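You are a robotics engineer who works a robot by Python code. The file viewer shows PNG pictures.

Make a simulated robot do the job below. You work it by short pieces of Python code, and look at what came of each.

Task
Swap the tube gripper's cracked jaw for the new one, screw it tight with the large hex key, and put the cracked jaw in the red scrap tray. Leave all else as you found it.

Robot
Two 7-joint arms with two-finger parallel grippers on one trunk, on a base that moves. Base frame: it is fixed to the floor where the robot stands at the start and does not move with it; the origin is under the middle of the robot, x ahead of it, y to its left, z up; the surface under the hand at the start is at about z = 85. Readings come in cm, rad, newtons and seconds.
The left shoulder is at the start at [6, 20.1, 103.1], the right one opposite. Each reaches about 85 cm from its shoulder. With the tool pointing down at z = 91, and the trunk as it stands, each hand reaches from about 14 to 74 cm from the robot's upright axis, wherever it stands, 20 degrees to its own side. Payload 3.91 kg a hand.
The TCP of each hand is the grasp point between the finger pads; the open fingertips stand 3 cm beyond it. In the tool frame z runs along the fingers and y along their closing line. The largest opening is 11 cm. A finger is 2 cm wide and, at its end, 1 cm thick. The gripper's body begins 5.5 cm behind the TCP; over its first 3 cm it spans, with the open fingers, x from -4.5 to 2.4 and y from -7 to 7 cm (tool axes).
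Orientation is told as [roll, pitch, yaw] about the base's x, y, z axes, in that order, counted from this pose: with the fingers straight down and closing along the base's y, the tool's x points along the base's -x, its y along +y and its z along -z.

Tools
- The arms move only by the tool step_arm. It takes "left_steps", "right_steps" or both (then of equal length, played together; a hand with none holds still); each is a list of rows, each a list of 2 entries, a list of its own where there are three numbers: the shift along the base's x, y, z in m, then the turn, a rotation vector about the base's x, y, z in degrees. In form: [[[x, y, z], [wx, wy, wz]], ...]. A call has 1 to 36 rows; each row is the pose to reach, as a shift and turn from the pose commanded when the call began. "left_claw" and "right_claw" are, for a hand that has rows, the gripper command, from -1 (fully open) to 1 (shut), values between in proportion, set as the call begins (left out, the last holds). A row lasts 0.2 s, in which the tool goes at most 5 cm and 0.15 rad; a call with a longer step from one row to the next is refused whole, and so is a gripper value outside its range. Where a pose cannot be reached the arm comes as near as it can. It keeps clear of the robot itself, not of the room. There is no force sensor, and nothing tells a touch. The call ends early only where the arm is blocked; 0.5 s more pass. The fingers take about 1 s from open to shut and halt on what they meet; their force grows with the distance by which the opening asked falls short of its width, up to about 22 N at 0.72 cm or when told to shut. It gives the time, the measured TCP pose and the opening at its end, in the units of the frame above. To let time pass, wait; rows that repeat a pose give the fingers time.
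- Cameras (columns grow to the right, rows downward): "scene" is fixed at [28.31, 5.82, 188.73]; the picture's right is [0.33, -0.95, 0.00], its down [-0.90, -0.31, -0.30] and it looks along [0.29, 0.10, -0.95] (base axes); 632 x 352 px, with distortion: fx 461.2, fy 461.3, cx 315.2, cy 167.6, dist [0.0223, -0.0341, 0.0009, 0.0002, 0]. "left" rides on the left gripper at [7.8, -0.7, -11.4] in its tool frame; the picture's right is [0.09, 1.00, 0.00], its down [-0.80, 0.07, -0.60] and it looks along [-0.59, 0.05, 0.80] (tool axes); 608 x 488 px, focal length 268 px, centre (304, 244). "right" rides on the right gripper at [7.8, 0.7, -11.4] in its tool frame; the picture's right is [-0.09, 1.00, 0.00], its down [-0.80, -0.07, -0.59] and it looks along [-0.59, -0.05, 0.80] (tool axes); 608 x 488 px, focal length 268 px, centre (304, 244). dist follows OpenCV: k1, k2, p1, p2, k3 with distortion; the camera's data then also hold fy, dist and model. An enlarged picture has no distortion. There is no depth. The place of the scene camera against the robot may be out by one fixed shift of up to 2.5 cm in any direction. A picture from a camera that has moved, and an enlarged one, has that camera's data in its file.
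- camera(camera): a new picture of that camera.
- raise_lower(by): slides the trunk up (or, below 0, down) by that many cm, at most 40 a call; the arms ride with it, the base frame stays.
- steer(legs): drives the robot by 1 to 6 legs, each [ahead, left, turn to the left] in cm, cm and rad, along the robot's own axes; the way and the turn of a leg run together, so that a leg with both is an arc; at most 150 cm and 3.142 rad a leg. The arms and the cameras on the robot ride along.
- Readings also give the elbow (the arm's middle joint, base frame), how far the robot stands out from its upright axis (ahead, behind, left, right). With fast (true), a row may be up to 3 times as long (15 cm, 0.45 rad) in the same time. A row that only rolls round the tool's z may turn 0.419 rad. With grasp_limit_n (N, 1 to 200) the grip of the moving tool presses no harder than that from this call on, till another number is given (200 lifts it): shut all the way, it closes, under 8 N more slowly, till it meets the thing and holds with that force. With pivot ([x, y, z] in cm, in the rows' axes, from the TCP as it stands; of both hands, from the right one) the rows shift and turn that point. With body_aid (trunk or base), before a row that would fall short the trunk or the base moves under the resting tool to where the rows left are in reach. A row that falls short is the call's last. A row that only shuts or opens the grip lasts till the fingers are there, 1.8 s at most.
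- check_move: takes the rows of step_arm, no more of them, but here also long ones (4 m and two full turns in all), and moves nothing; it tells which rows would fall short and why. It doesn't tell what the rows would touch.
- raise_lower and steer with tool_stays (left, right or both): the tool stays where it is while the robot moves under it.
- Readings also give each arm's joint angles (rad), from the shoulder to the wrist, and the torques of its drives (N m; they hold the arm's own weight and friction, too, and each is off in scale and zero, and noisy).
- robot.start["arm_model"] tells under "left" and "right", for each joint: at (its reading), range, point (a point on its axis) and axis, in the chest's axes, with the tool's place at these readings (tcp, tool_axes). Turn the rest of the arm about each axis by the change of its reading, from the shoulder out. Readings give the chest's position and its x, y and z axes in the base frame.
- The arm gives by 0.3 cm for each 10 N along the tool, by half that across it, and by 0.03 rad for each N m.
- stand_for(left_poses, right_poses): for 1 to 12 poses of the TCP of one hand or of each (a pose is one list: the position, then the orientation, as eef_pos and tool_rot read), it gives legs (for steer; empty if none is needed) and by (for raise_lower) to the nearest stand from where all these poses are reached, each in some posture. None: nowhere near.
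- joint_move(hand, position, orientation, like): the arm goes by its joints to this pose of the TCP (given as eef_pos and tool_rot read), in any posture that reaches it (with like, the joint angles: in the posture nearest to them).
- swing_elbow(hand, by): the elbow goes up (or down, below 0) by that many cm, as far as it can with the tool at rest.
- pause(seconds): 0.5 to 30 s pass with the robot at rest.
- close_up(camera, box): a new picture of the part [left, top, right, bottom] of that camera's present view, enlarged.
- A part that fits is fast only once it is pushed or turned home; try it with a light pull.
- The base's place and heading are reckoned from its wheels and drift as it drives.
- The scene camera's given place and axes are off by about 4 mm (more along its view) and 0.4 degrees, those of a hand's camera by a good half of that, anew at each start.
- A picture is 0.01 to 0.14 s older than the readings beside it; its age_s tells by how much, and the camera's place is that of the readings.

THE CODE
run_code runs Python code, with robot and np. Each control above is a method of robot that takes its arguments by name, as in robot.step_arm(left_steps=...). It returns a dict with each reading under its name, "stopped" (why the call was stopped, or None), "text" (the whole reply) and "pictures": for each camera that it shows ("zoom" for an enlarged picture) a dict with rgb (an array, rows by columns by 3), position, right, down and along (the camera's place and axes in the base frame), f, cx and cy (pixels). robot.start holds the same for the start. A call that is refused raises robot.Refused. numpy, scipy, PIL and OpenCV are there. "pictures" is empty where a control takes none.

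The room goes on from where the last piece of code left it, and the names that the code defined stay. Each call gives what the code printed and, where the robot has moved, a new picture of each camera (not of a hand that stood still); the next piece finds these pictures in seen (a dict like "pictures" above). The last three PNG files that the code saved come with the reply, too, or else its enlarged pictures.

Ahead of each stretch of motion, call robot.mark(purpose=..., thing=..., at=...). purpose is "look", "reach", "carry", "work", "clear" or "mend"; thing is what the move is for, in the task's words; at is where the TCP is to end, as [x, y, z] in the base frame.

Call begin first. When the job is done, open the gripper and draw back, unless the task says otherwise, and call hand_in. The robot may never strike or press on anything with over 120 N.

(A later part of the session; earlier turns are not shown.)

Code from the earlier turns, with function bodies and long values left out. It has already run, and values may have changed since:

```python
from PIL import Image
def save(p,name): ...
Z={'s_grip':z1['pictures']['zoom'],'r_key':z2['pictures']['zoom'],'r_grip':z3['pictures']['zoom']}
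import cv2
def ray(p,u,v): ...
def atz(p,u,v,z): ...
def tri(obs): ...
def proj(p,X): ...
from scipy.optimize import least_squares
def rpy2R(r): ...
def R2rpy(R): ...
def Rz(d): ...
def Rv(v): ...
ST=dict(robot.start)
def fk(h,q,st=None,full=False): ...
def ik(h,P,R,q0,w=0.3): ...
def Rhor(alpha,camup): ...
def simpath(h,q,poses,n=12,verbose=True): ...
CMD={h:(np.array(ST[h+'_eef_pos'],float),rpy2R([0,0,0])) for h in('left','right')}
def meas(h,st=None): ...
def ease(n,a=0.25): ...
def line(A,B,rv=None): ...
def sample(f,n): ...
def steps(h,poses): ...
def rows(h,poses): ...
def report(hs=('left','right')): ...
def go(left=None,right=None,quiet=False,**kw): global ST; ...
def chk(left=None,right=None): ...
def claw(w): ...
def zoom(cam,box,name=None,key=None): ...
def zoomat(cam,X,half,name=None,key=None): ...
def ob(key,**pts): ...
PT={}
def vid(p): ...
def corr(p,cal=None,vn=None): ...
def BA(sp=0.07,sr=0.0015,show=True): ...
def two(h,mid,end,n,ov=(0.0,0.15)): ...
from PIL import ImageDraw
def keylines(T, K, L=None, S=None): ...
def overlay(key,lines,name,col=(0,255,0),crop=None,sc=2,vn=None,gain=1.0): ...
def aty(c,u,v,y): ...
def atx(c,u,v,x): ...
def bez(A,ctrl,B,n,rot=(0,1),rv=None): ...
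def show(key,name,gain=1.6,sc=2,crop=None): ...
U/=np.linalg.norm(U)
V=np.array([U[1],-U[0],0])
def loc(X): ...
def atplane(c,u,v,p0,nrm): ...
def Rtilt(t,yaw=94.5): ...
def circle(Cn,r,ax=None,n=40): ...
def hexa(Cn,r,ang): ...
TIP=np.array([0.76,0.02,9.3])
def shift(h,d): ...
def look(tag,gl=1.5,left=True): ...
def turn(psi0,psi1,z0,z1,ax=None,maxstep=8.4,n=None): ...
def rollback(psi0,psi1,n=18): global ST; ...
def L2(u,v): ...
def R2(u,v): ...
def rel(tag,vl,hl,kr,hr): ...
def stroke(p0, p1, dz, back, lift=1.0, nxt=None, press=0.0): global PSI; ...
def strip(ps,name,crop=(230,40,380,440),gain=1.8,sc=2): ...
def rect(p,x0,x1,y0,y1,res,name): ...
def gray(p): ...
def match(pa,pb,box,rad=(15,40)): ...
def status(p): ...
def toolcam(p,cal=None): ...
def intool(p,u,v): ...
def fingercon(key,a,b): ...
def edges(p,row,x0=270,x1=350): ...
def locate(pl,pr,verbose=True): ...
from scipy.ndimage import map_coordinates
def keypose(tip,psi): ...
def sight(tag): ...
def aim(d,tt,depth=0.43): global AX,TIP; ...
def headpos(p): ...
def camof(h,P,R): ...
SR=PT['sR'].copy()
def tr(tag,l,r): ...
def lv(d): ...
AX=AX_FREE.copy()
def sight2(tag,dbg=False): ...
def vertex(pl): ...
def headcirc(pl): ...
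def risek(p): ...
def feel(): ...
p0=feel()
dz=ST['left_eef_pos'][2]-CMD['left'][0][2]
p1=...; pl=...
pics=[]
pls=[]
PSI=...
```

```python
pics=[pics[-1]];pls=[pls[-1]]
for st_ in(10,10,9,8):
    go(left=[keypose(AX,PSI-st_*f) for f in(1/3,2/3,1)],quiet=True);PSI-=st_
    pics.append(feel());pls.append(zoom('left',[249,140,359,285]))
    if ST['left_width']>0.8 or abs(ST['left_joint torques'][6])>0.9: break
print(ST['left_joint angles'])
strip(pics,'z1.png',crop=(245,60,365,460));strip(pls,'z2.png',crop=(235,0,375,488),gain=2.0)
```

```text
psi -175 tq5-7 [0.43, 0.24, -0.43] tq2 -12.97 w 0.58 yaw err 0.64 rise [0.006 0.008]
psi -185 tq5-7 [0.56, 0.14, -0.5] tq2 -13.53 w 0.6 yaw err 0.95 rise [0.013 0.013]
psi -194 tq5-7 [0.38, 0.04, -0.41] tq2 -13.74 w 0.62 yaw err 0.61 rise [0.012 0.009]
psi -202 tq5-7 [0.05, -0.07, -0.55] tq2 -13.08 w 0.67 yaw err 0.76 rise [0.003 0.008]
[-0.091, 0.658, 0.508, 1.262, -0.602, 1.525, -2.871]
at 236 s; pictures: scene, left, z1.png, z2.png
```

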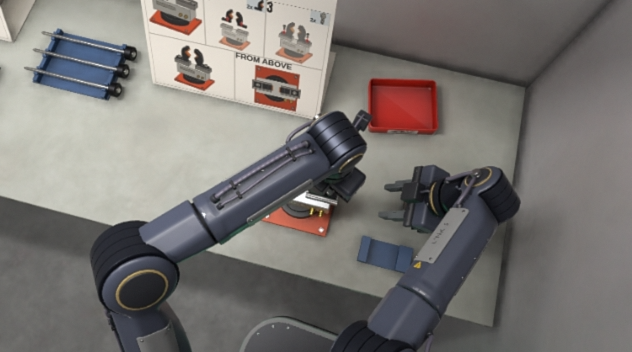

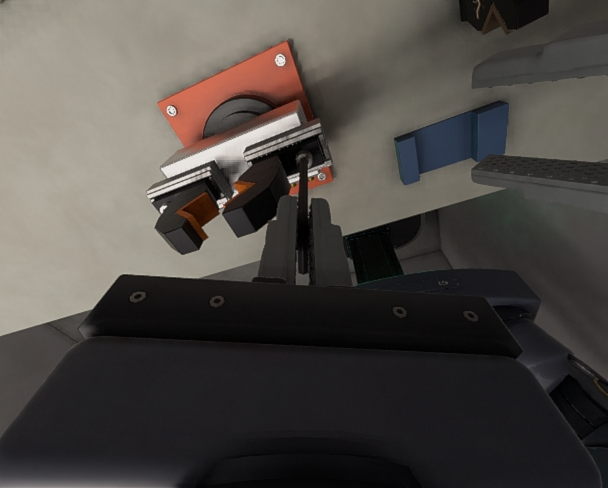

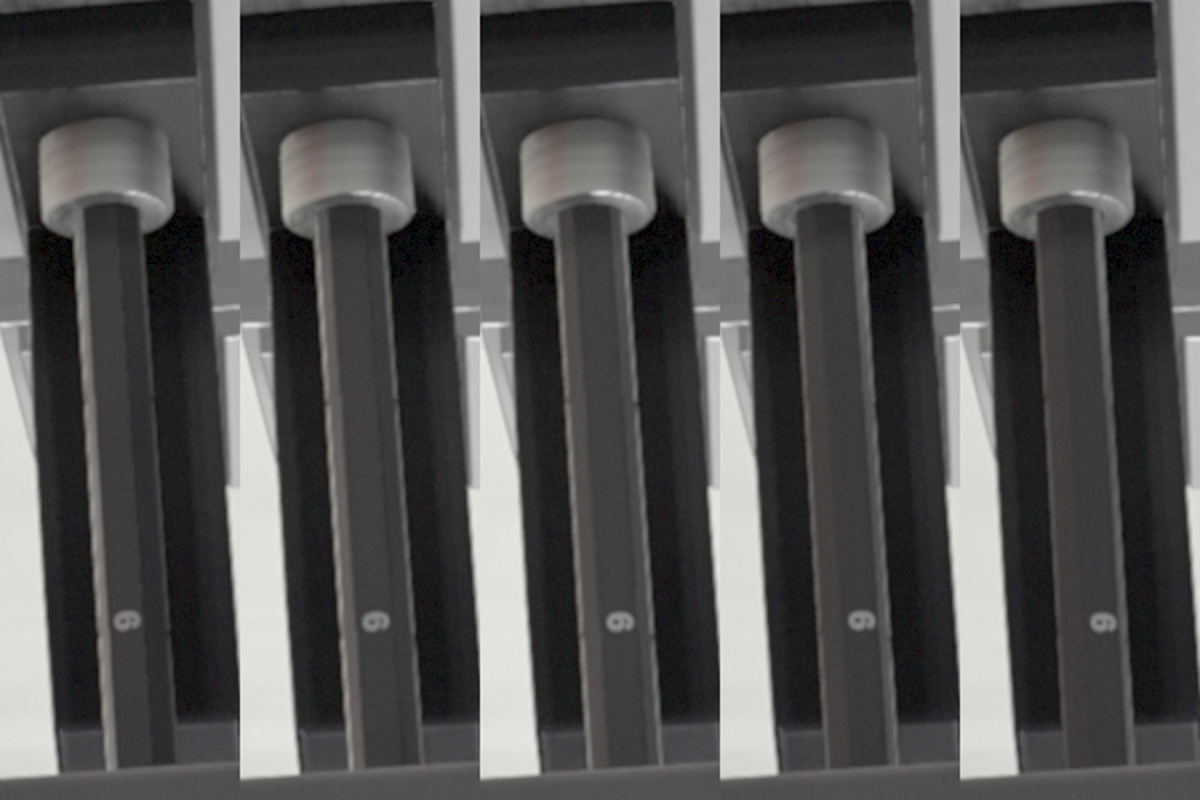

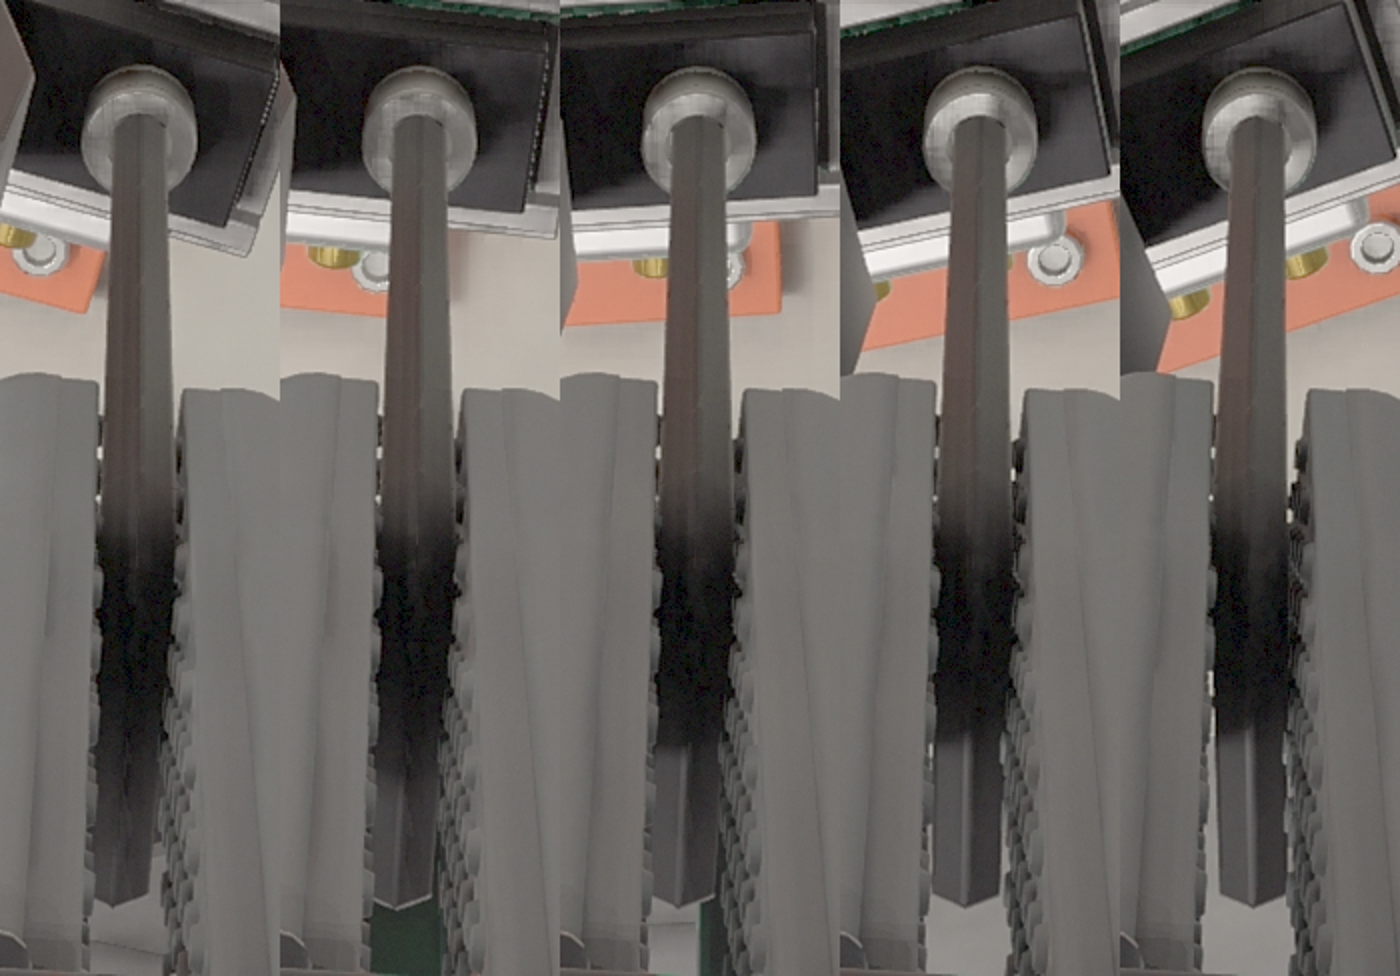

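```python
go(left=[keypose(AX,a) for a in(-197,-193,-190.5)],quiet=True);PSI=-190.5;feel()
Lp=[keypose(AX+[0,0,z],-190.5) for z in(0.3,0.7,1.0)]+[keypose(AX+[0,0,1.0-0.3*s**3],-190.5+60*s) for s in ease(9,.2)]
print(steps('left',Lp));go(left=Lp);PSI=-130.5
look('w1');show('l_w1','z2.png',1.5,6,crop=(245,110,375,240));show('r_w1','z1.png',1.8,6,crop=(245,100,375,230))
```

```text
psi -190.5 tq5-7 [0.3, 0.39, -0.04] tq2 -12.8 w 0.58 yaw err 0.09 rise [0.014 0.017]
(np.float64(0.4), 0.134)
left P [ 51.51   8.28 106.88] dP [-0.241 -0.046  0.135] dR(deg) [-0.049  0.343  0.033] w 0.58 
   q [-0.234, 0.63, 0.281, 1.236, -0.457, 1.484, -1.714] tq [-5.44, -13.43, 3.07, -5.04, 0.11, 0.11, -0.1] elbow [25.46, 24.83, 130.45]
clock 240.0 chest [0.24, 0.02, 103.19] stopped None
at 240 s; pictures: scene, left, z2.png, z1.png
```

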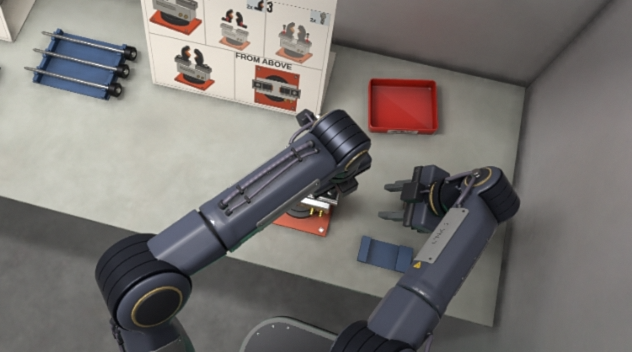

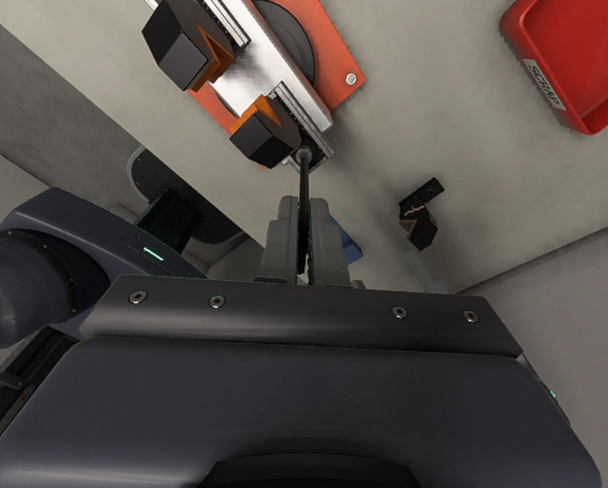

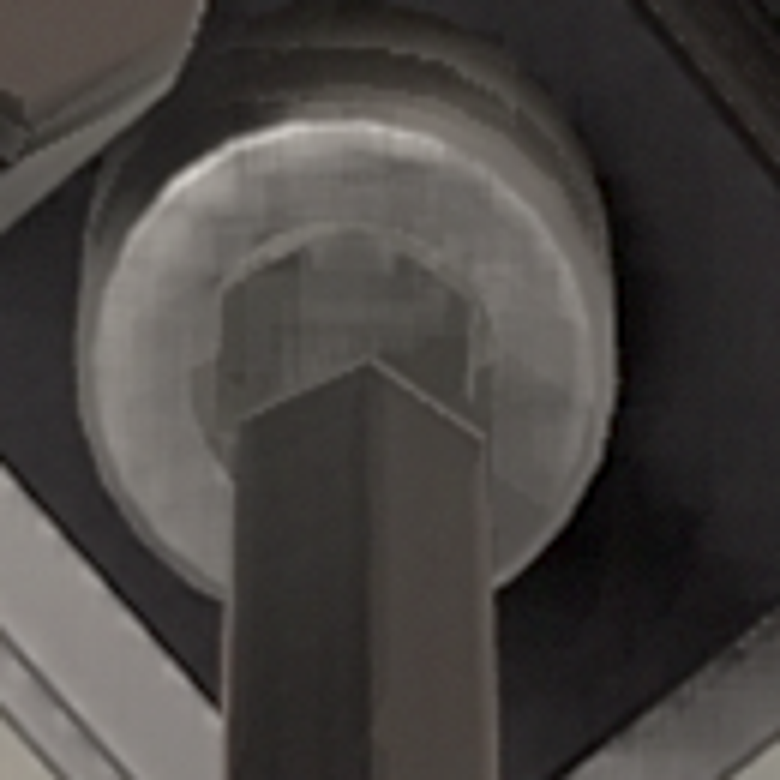

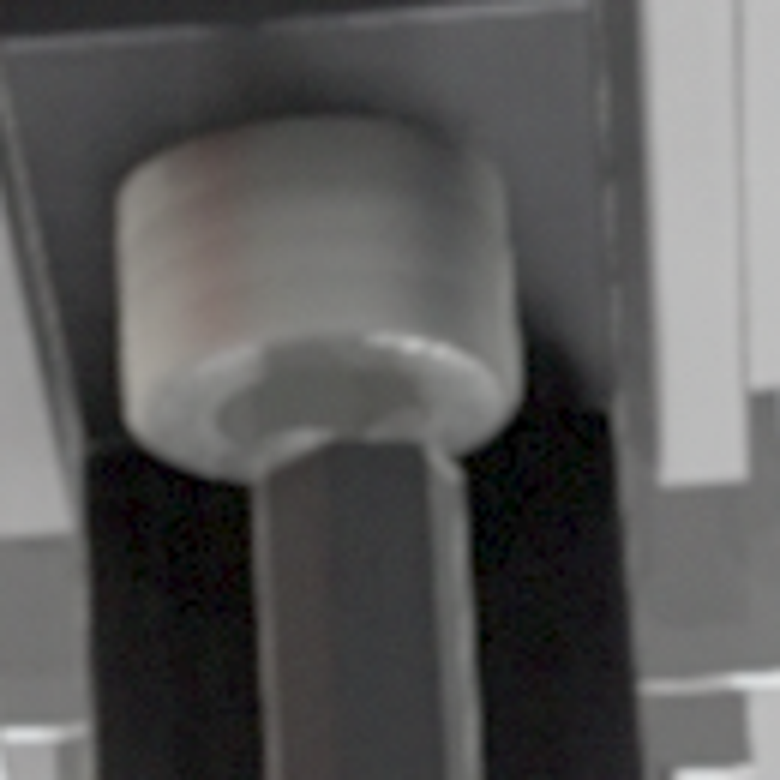

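```python
h,k=rel('w1',(307,169.7),(302.7,172.2),(304.7,179.3),(299,168))
tt=atz(toolcam(Z['l_w1']),307,169.7,9.3)-[.3464,0,0];print(tt)
aim(k-h,tt,depth=0.47)
h0=(CMD['left'][0]+CMD['left'][1]@TIP)
go(left=[keypose(AX+(h0-AX)*[a,a,f],PSI) for a,f in((0.3,.95),(0,0.75),(0,0.4),(0,0.1),(0,0))],quiet=True)
p0=feel();dz=ST['left_eef_pos'][2]-CMD['left'][0][2];print('dz',dz)
pl=zoom('left',[249,140,359,285]);strip([Z['r_w1'],p0],'z1.png');show(pl,'z2.png',2.0,2,crop=(150,0,450,488))
```

```text
head [52.151  9.008 97.214] [0.018, 0.018] tip [52.062  8.828 97.54 ] [0.019, 0.019] tip-head [-0.089 -0.18   0.325] tip in tool [0.981 0.102 9.321]
[ 0.966 -0.015  9.3  ]
   AX [52.337  9.112 96.635]
psi -130.5 tq5-7 [-0.02, -0.2, -0.04] tq2 -12.26 w 0.58 yaw err -0.08 rise [0.012 0.012]
dz 0.050294182577218294
at 241 s; pictures: scene, left, z1.png, z2.png
```

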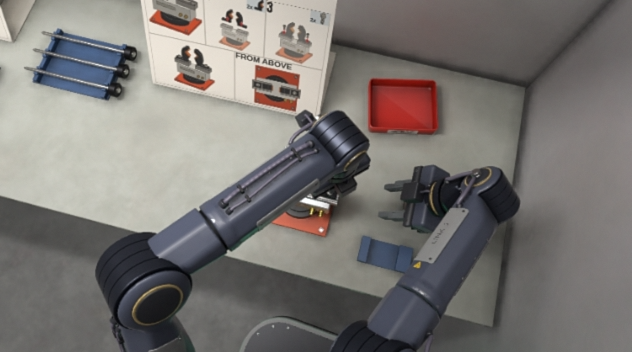

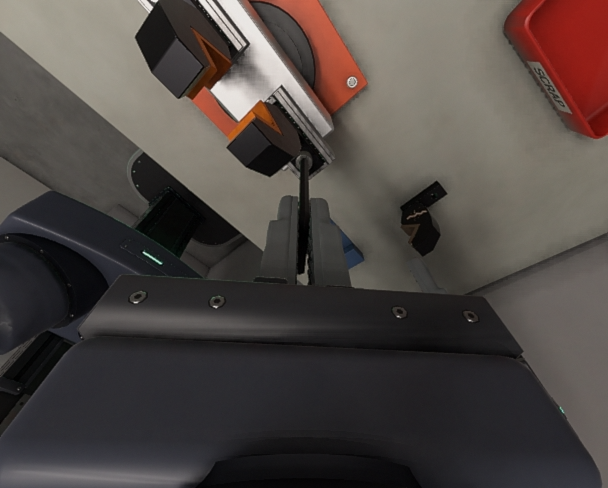

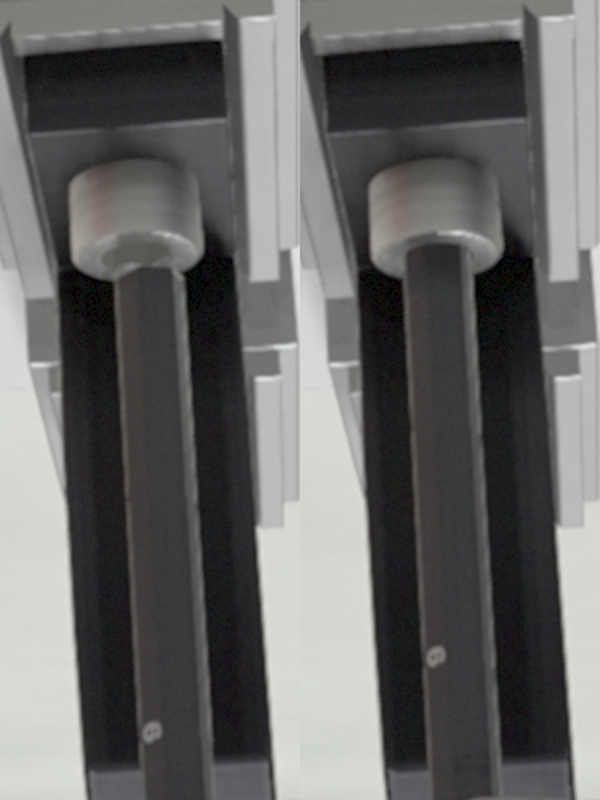

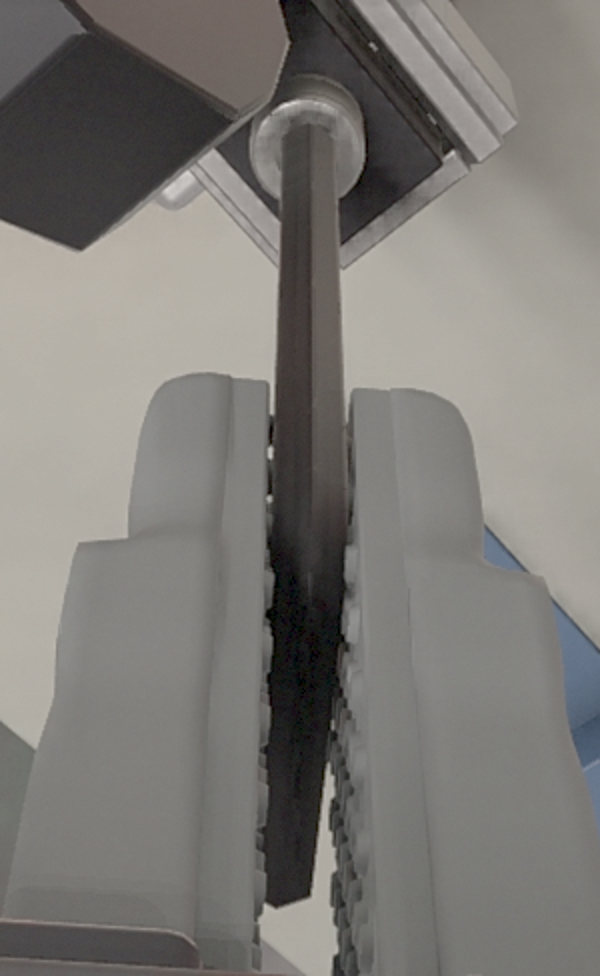

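```python
TIP0=TIP.copy();pics=[p0];pls=[pl]
for st_ in(18,10,10,10):
    w=ST['left_width'];TIP=TIP0-[0,(w+0.1-0.57)/2,0]
    n=max(3,int(np.ceil(st_/5)))
    go(left=[keypose(AX,PSI-st_*f) for f in np.arange(1,n+1)/n],quiet=True);PSI-=st_
    pics.append(feel());pls.append(zoom('left',[249,140,359,285]))
    if ST['left_width']>1.0 or abs(ST['left_joint torques'][6])>1.0: break
strip(pics,'z1.png',crop=(245,60,365,460));strip(pls,'z2.png',crop=(235,0,375,488),gain=2.0)
```

```text
psi -148.5 tq5-7 [-0.46, 0.05, -0.57] tq2 -13.55 w 0.76 yaw err 1.02 rise [0.009 0.008]
psi -158.5 tq5-7 [-0.19, 0.08, -0.57] tq2 -13.37 w 0.94 yaw err 0.75 rise [0.007 0.007]
psi -168.5 tq5-7 [0.2, 0.58, -0.54] tq2 -12.5 w 1.21 yaw err 0.84 rise [0.001 0.006]
at 244 s; pictures: scene, left, z1.png, z2.png
```

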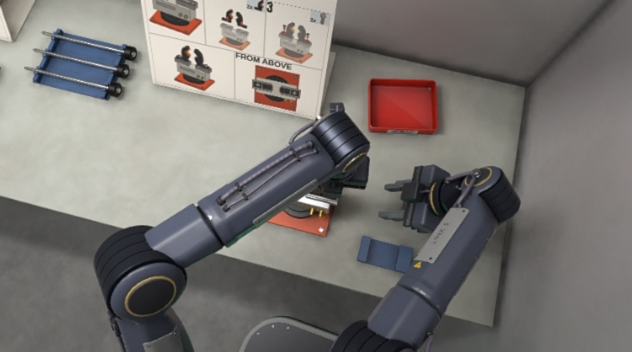

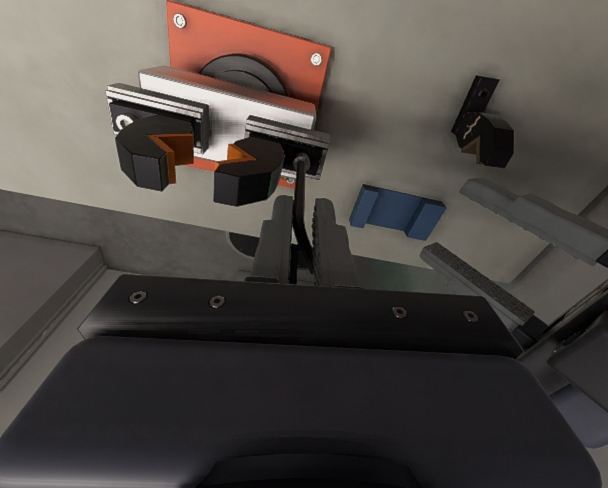

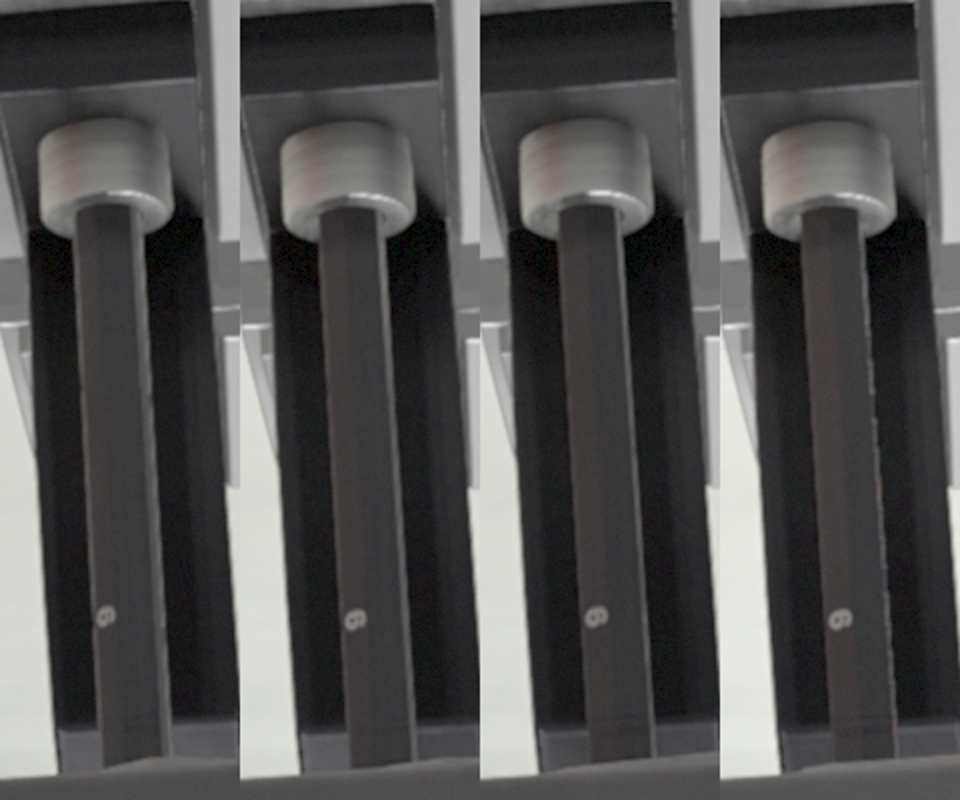

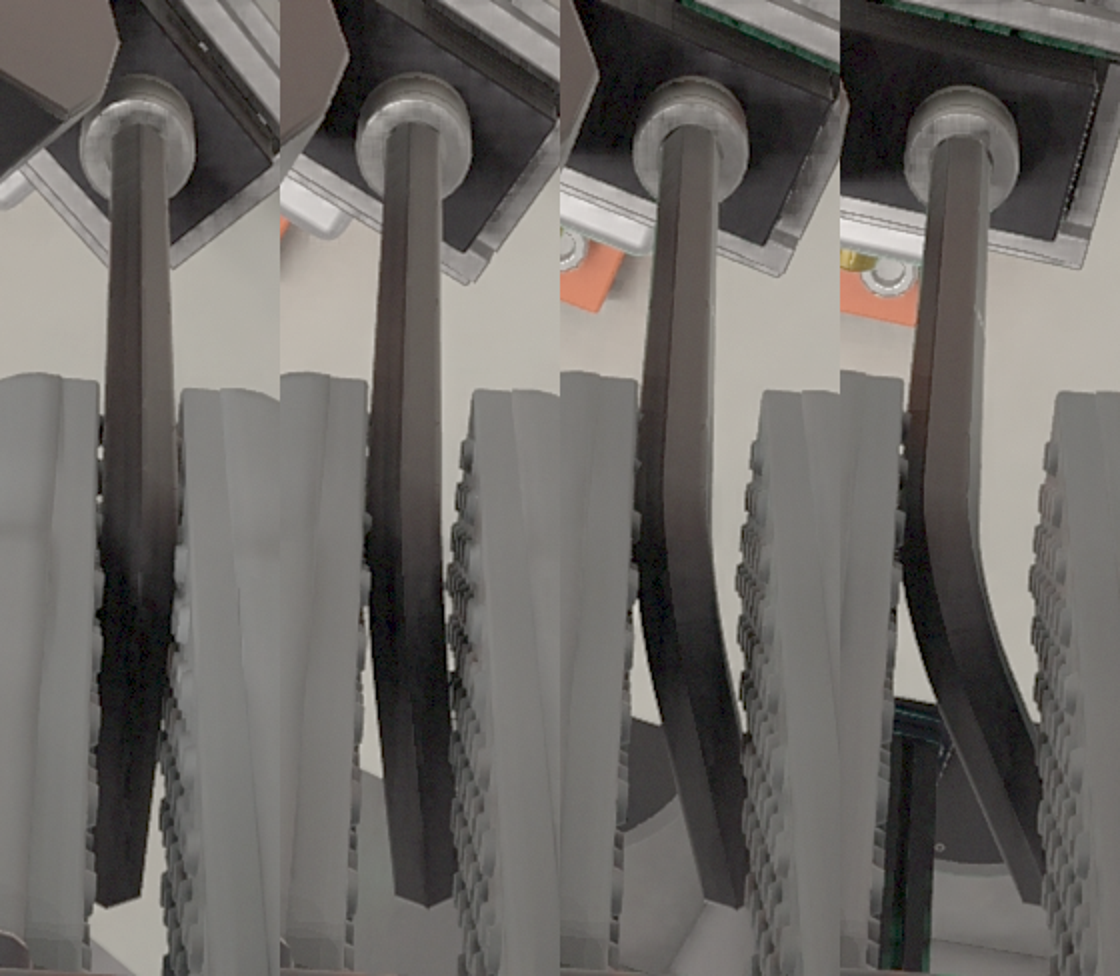

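```python
def ecc(pa,pb,box,mask=None,init=(0,0)):
    a,b=np.sqrt(gray(pa)),np.sqrt(gray(pb));x0,y0,x1,y1=box
    a=cv2.GaussianBlur(a,(0,0),1.0);b=cv2.GaussianBlur(b,(0,0),1.0);yy,xx=np.mgrid[y0:y1,x0:x1];m=np.ones(xx.shape,bool) if mask is None else mask(xx,yy)
    xx,yy=xx[m],yy[m];t=a[yy,xx];t=(t-t.mean())/t.std()
    def f(s):
        v=map_coordinates(b,[yy+s[1],xx+s[0]],order=3);return (v-v.mean())/v.std()-t
    return least_squares(f,np.array(init,float)).x
RA=Z['r_u1']
def height(p):
    f0,_=match(RA,p,(190,25,390,75),(15,15));f=ecc(RA,p,(200,30,380,70),init=f0)
    h0,_=match(RA,p,(262,145,340,187),(15,60))
    h=ecc(RA,p,(260,160,342,190),mask=lambda x,y:(x<281)|(x>321),init=h0)
    return (h-f)[1]*0.02193
for k,ang in(('r_key6',0),('r_in1',0),('r_t1',30),('r_t2',175),('r_u1',275),('r_u2',575),('r_u5',1175)):
    hh=height(Z[k]);print(k,ang,round(hh,4),'virtual',round((ang-275)/360*.125,4))
for k in('r_v1b','r_v2','r_v3','r_v4','r_v5','r_w1'): print(k,round(height(Z[k]),4))
print('now',round(height(pics[-1]),4),round(height(pics[1]),4),round(height(p1),4))
```

```text
r_key6 0 -0.0824 virtual -0.0955
r_in1 0 -0.076 virtual -0.0955
r_t1 30 -0.0781 virtual -0.0851
r_t2 175 -0.037 virtual -0.0347
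r_u1 275 -0.0 virtual 0.0
r_u2 575 0.1052 virtual 0.1042
r_u5 1175 0.3113 virtual 0.3125
r_v1b 0.3924
r_v2 0.2876
r_v3 0.1842
r_v4 0.077
r_v5 -0.0215
r_w1 -0.0968
now -0.0906 -0.0923 -0.0811
at 244 s; pictures: none, as the robot has not moved
```

```python
def topview(key,Cn,name=None,half=0.75,res=0.004):
    p=Z[key];c=corr(p);xs=np.arange(-half,half,res);X=Cn+xs[None,:,None]*(-U)+xs[::-1,None,None]*V-c['position']
    z=X@c['along'];u=c['cx']+c['f']*(X@c['right'])/z;v=c['cy']+c['f']*(X@c['down'])/z
    im=cv2.remap(np.asarray(p['rgb']),u.astype(np.float32),v.astype(np.float32),cv2.INTER_CUBIC);im=Image.fromarray(im);dr=ImageDraw.Draw(im);n=im.width//2
    dr.line([(n,0),(n,60)],fill=(0,255,0));dr.line([(n,im.height-60),(n,im.height)],fill=(0,255,0));return im
ims=[topview('l_ljaw2',PT['sL']-[0,0,.44]),topview('s_grip',PT['sL']-[0,0,.44]),topview('l_screw3',PT['sR']-[0,0,.44]),topview('s_grip',PT['sR']-[0,0,.44])]
w=ims[0].width;o=Image.new('RGB',(2*w,2*w));[o.paste(im,((i%2)*w,(i//2)*w)) for i,im in enumerate(ims)];o.resize((1100,1100),Image.BICUBIC).save('z1.png')
```

```text
at 244 s; pictures: z1.png
```

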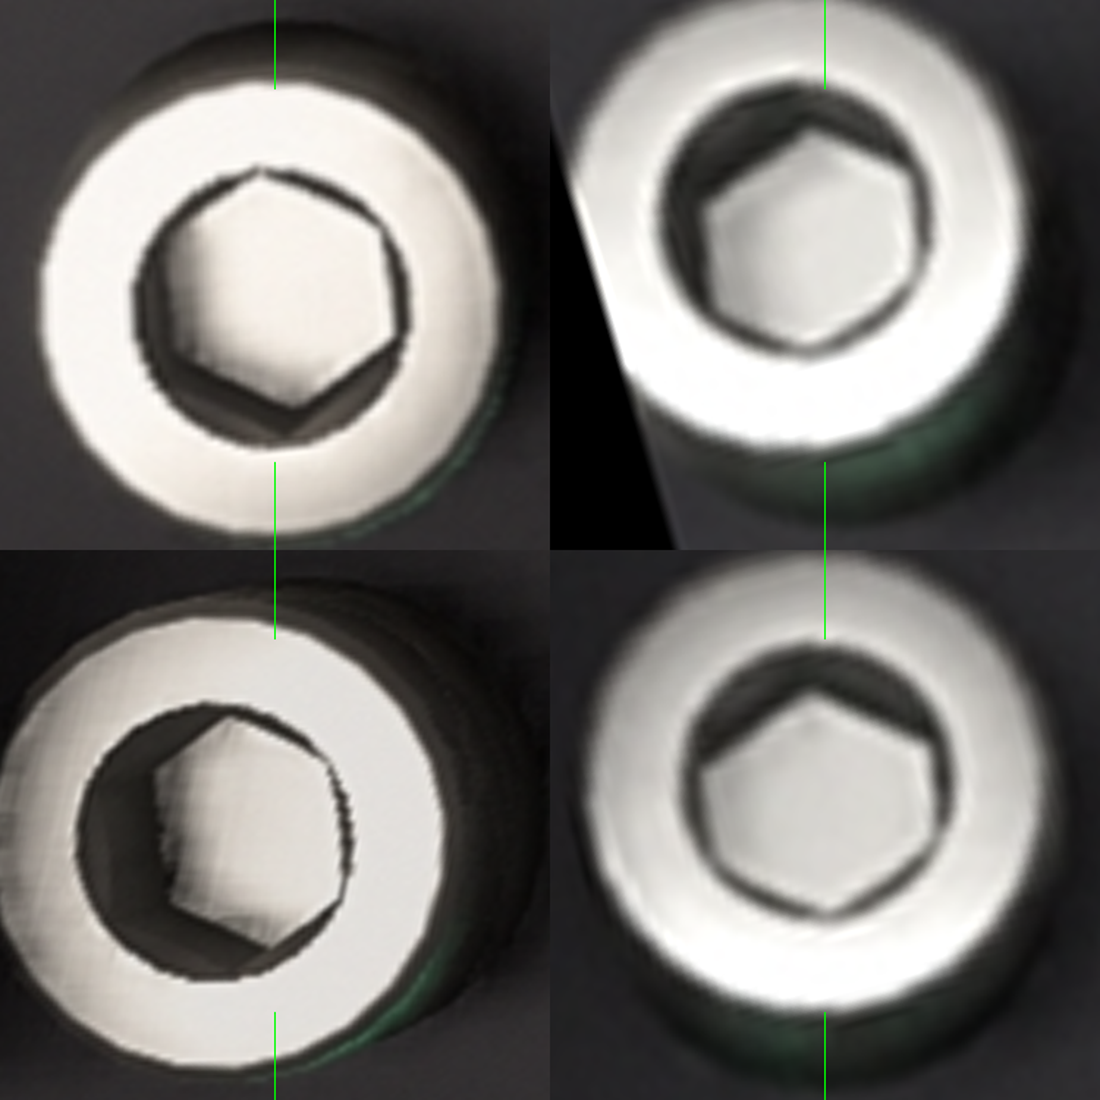

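```python
Lp=[];T1_=TIP.copy()
for s in(0.25,0.5,0.75,0.92,1):
    TIP=T1_+(TIP0-T1_)*s-[0.08*s,0,0];Lp.append(keypose(AX,-168.5+22.5*s))
go(left=Lp,quiet=True);PSI=-146;pa=feel();pl=zoom('left',[249,140,359,285])
strip([pics[-1],pa],'z1.png',crop=(245,60,365,460));strip([pls[0],pls[-1],pl],'z2.png',crop=(235,0,375,488),gain=2.0)
```

```text
psi -146 tq5-7 [0.58, 0.13, -0.1] tq2 -13.04 w 0.53 yaw err -0.11 rise [0.019 0.01 ]
at 246 s; pictures: scene, left, z1.png, z2.png
```

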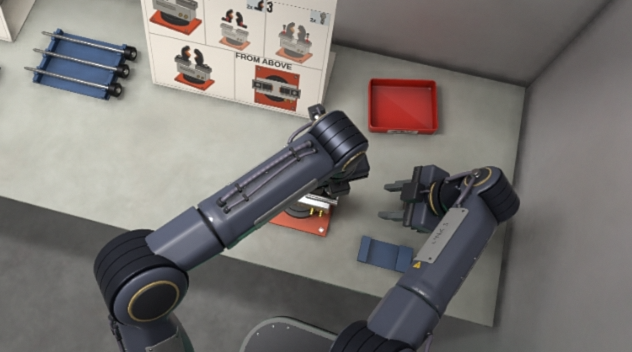

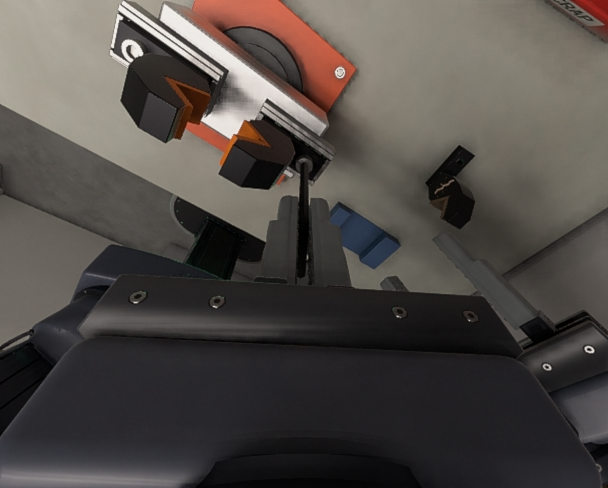

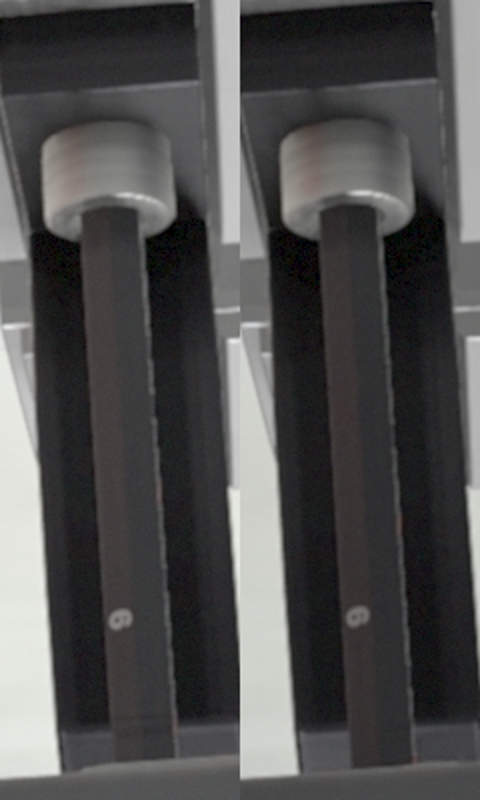

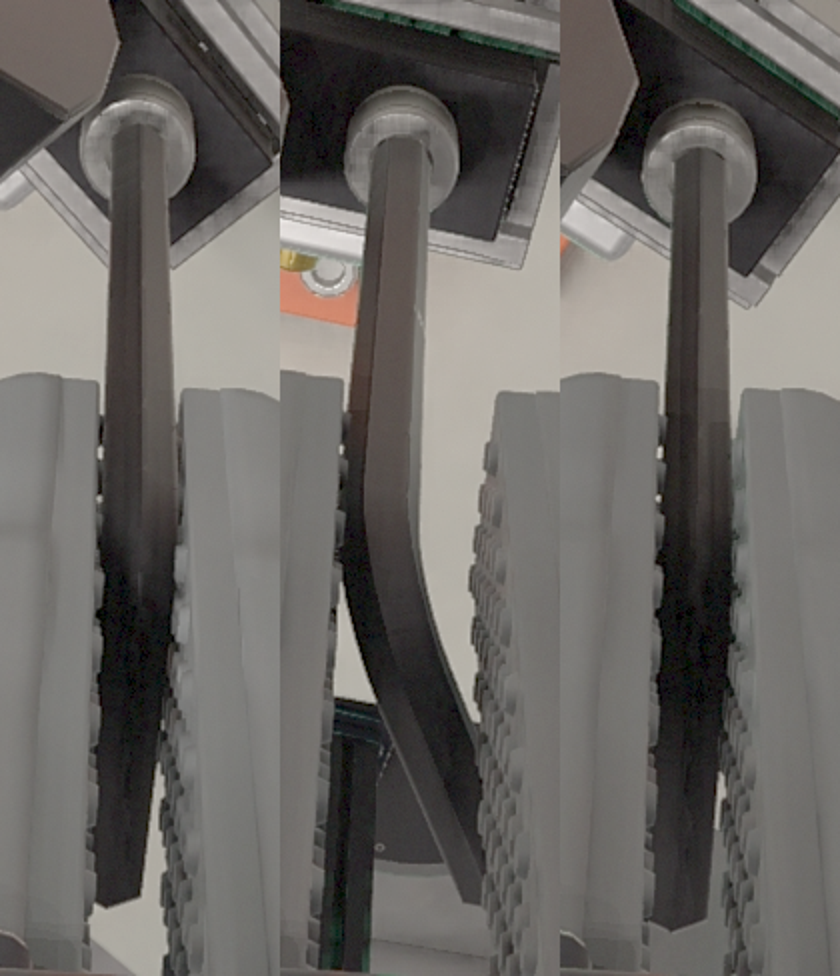

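```python
up=[(CMD['left'][0]+[0,0,z],CMD['left'][1]) for z in(0.25,0.7,1.4,2.3)]
TIP=np.array([0.68,-0.02,9.3]);KT=Rv([0,-0.3,0])
KH=np.array([47.6,2.5,101.25])
B=keypose(KH+[0.2,0,-0.05],-180)
Lp=up+bez(up[-1],[up[-1][0]+[-1.5,-1,2.5],B[0]+[0,5,0]],B,18,rot=(0,.7))
HR=(np.array([KH[0]+0.17,KH[1]-2.05,KH[2]+2.9-0.15]),Rhor(90,False))
Rp=bez(CMD['right'],[[49.5,-3,104],HR[0]+[0,-1.5,0]],HR,16,rot=(0,.9));Rp+=[HR]*(len(Lp)-len(Rp))
print(np.array([np.r_[P+R@TIP,Q+S_@[0,0,3],(Q+S_@[0,0,-20.5])[1]] for (P,R),(Q,S_) in zip(Lp,Rp)]))
t=robot.check_move(left_steps=rows('left',Lp),right_steps=rows('right',Rp))['text'];print(steps('left',Lp),steps('right',Rp),t)
if 'every row' in t:
    robot.mark(purpose='carry',thing='large hex key',at=list(B[0]))
    go(Lp,Rp,right_claw=claw(3.5))
    zoom('right',[255,130,365,290],None,'r_hb1');zoom('left',[250,140,370,285],None,'l_hb1');zoomat('left',SR,45,None,'l_done1')
    show('r_hb1','z1.png',1.8,2);show('l_hb1','z2.png',2.2,2);show('l_done1','z3.png',1.3,1)
```

```text
[[ 52.18    9.012  96.888  52.649  -1.697 100.643 -15.562]
 [ 52.18    9.012  97.338  52.249  -1.521 100.831 -16.183]
 [ 52.18    9.012  98.038  51.69   -1.246 101.1   -17.035]
 [ 52.18    9.012  98.938  51.025  -0.864 101.433 -18.014]
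 [ 52.107   8.954  99.068  50.422  -0.46  101.751 -18.858]
 [ 51.962   8.85   99.296  49.882  -0.039 102.056 -19.564]
 [ 51.736   8.702  99.599  49.405   0.393 102.35  -20.129]
 [ 51.414   8.511  99.947  48.989   0.83  102.634 -20.554]
 [ 51.044   8.301 100.261  48.636   1.266 102.908 -20.839]
 [ 50.658   8.076 100.519  48.345   1.696 103.174 -20.983]
 [ 50.265   7.825 100.726  48.115   2.115 103.433 -20.99 ]
 [ 49.873   7.539 100.887  47.947   2.516 103.687 -20.861]
 [ 49.491   7.207 101.008  47.84    2.894 103.935 -20.6  ]
 [ 49.129   6.819 101.094  47.789   3.172 104.    -20.328]
 [ 48.794   6.364 101.152  47.772   3.355 104.    -20.145]
 [ 48.495   5.834 101.187  47.77    3.45  104.    -20.05 ]
 [ 48.23    5.25  101.203  47.77    3.45  104.    -20.05 ]
 [ 48.021   4.568 101.207  47.77    3.45  104.    -20.05 ]
 [ 47.885   3.841 101.204  47.77    3.45  104.    -20.05 ]
 [ 47.823   3.221 101.201  47.77    3.45  104.    -20.05 ]
 [ 47.803   2.761 101.2    47.77    3.45  104.    -20.05 ]
 [ 47.8     2.5   101.2    47.77    3.45  104.    -20.05 ]]
(np.float64(0.9), 0.057) (np.float64(0.72), 0.081) every row is in reach
left P [ 47.04   2.42 110.62] dP [-0.129 -0.06   0.117] dR(deg) [0.171 0.273 0.319] w 0.55 
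   q [-0.288, 0.618, 0.476, 1.251, -0.525, 1.588, -2.354] tq [-5.68, -11.75, 3.42, -5.09, -0.01, -0.07, -0.01] elbow [24.48, 24.41, 131.16]
right P [ 47.75   0.41 104.12] dP [-0.02 -0.04  0.12] dR(deg) [0.087 0.135 0.069] w 3.48 
   q [-0.546, 0.873, -0.764, 1.759, -1.445, -1.738, 0.681] tq [-6.63, -16.16, -0.39, -4.26, 0.61, -1.19, 0.0] elbow [28.54, -14.86, 128.12]
clock 250.3 chest [0.25, 0.0, 102.96] stopped None
at 250 s; pictures: scene, right, left, z1.png, z2.png, z3.png
```

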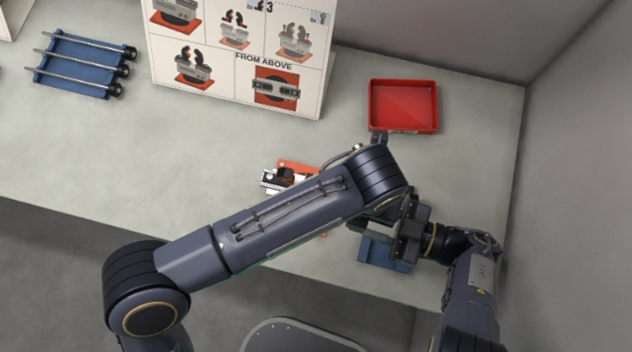

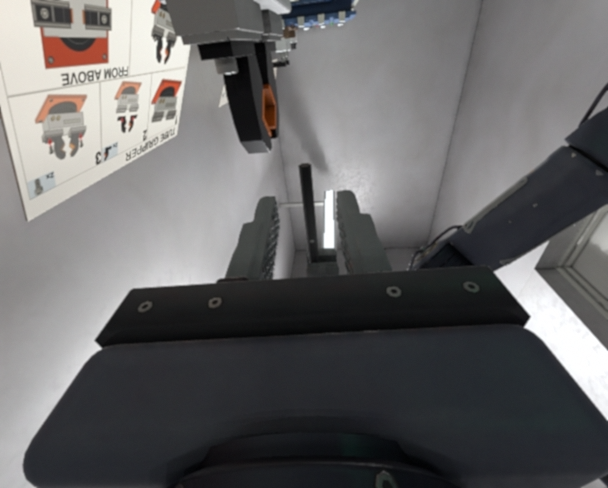

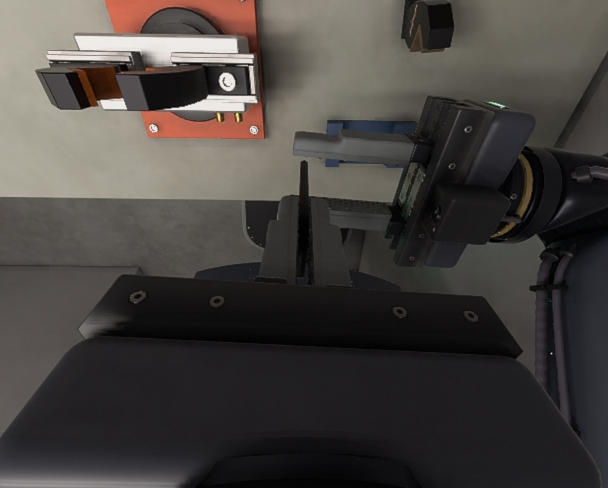

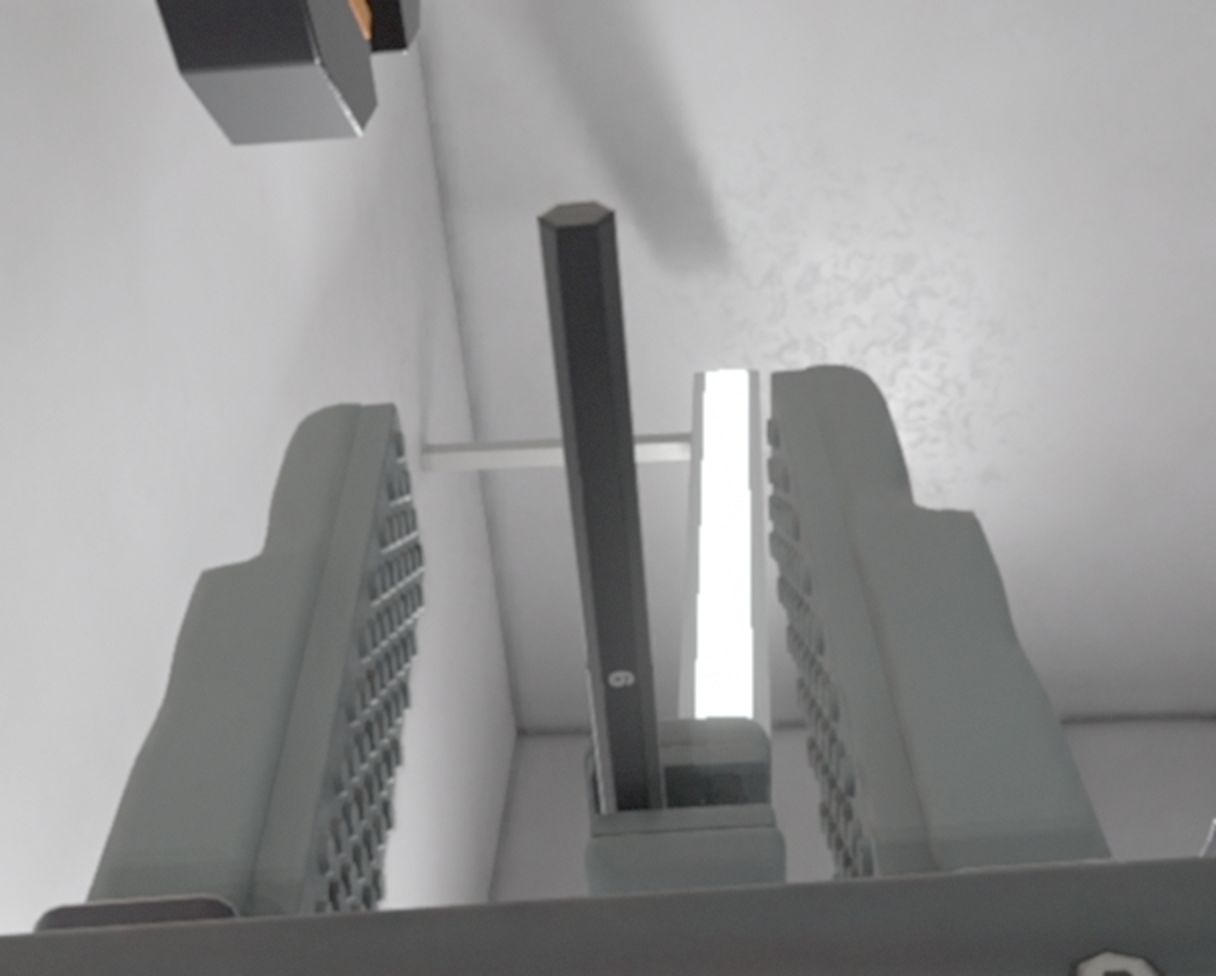

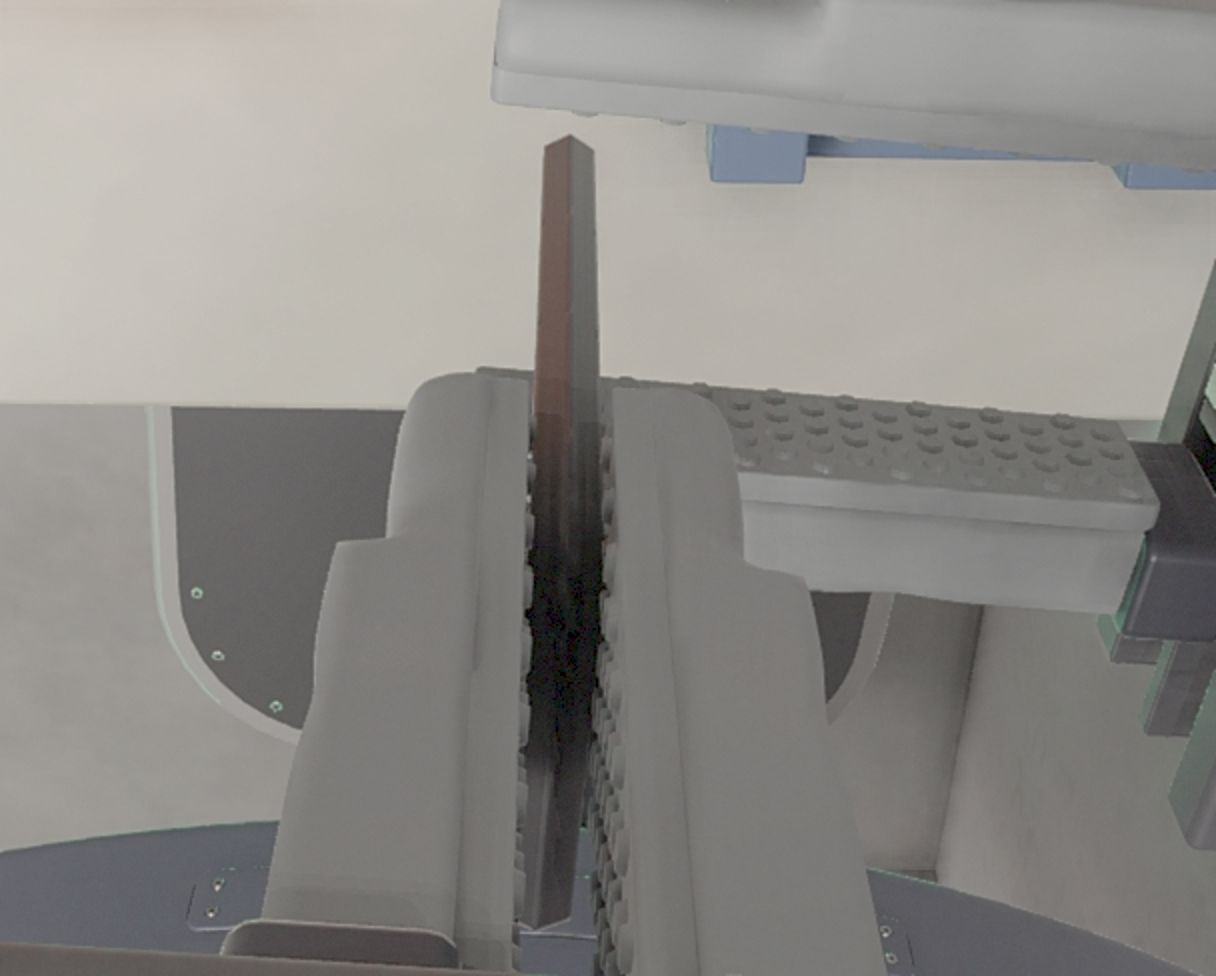

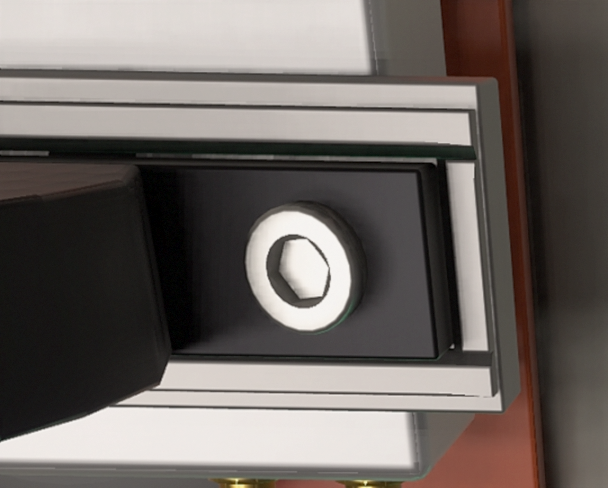

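```python
tc=toolcam(Z['r_hb1']);print(atz(tc,288,107,2.1),atz(tc,310.5,339.5,1.8))
B=shift('right',[-0.08,0,0])
robot.mark(purpose='reach',thing='large hex key',at=list(B[0]))
go(right=[B,B],right_claw=1.0)
go(right=[B],quiet=True) if ST['right_width']>0.75 else None
print(ST['right_width'])
zoom('right',[255,130,365,290],None,'r_hb2');show('r_hb2','z1.png',1.8,1)
zoom('right',[190,15,300,165],None,'r_side2');show('r_side2','z2.png',1.8,2)
```

```text
[3.029 0.128 2.1  ] [-1.637  0.162  1.8  ]
right P [ 47.54   0.39 104.18] dP [-0.15 -0.06  0.18] dR(deg) [0.006 0.01  0.012] w 0.57 
   q [-0.55, 0.869, -0.766, 1.765, -1.445, -1.737, 0.675] tq [-6.43, -16.6, -0.45, -4.63, 0.72, -1.1, 0.14] elbow [27.76, -15.32, 128.13]
clock 251.8 chest [0.25, 0.01, 102.96] stopped None
0.57
at 252 s; pictures: scene, right, z1.png, z2.png
```

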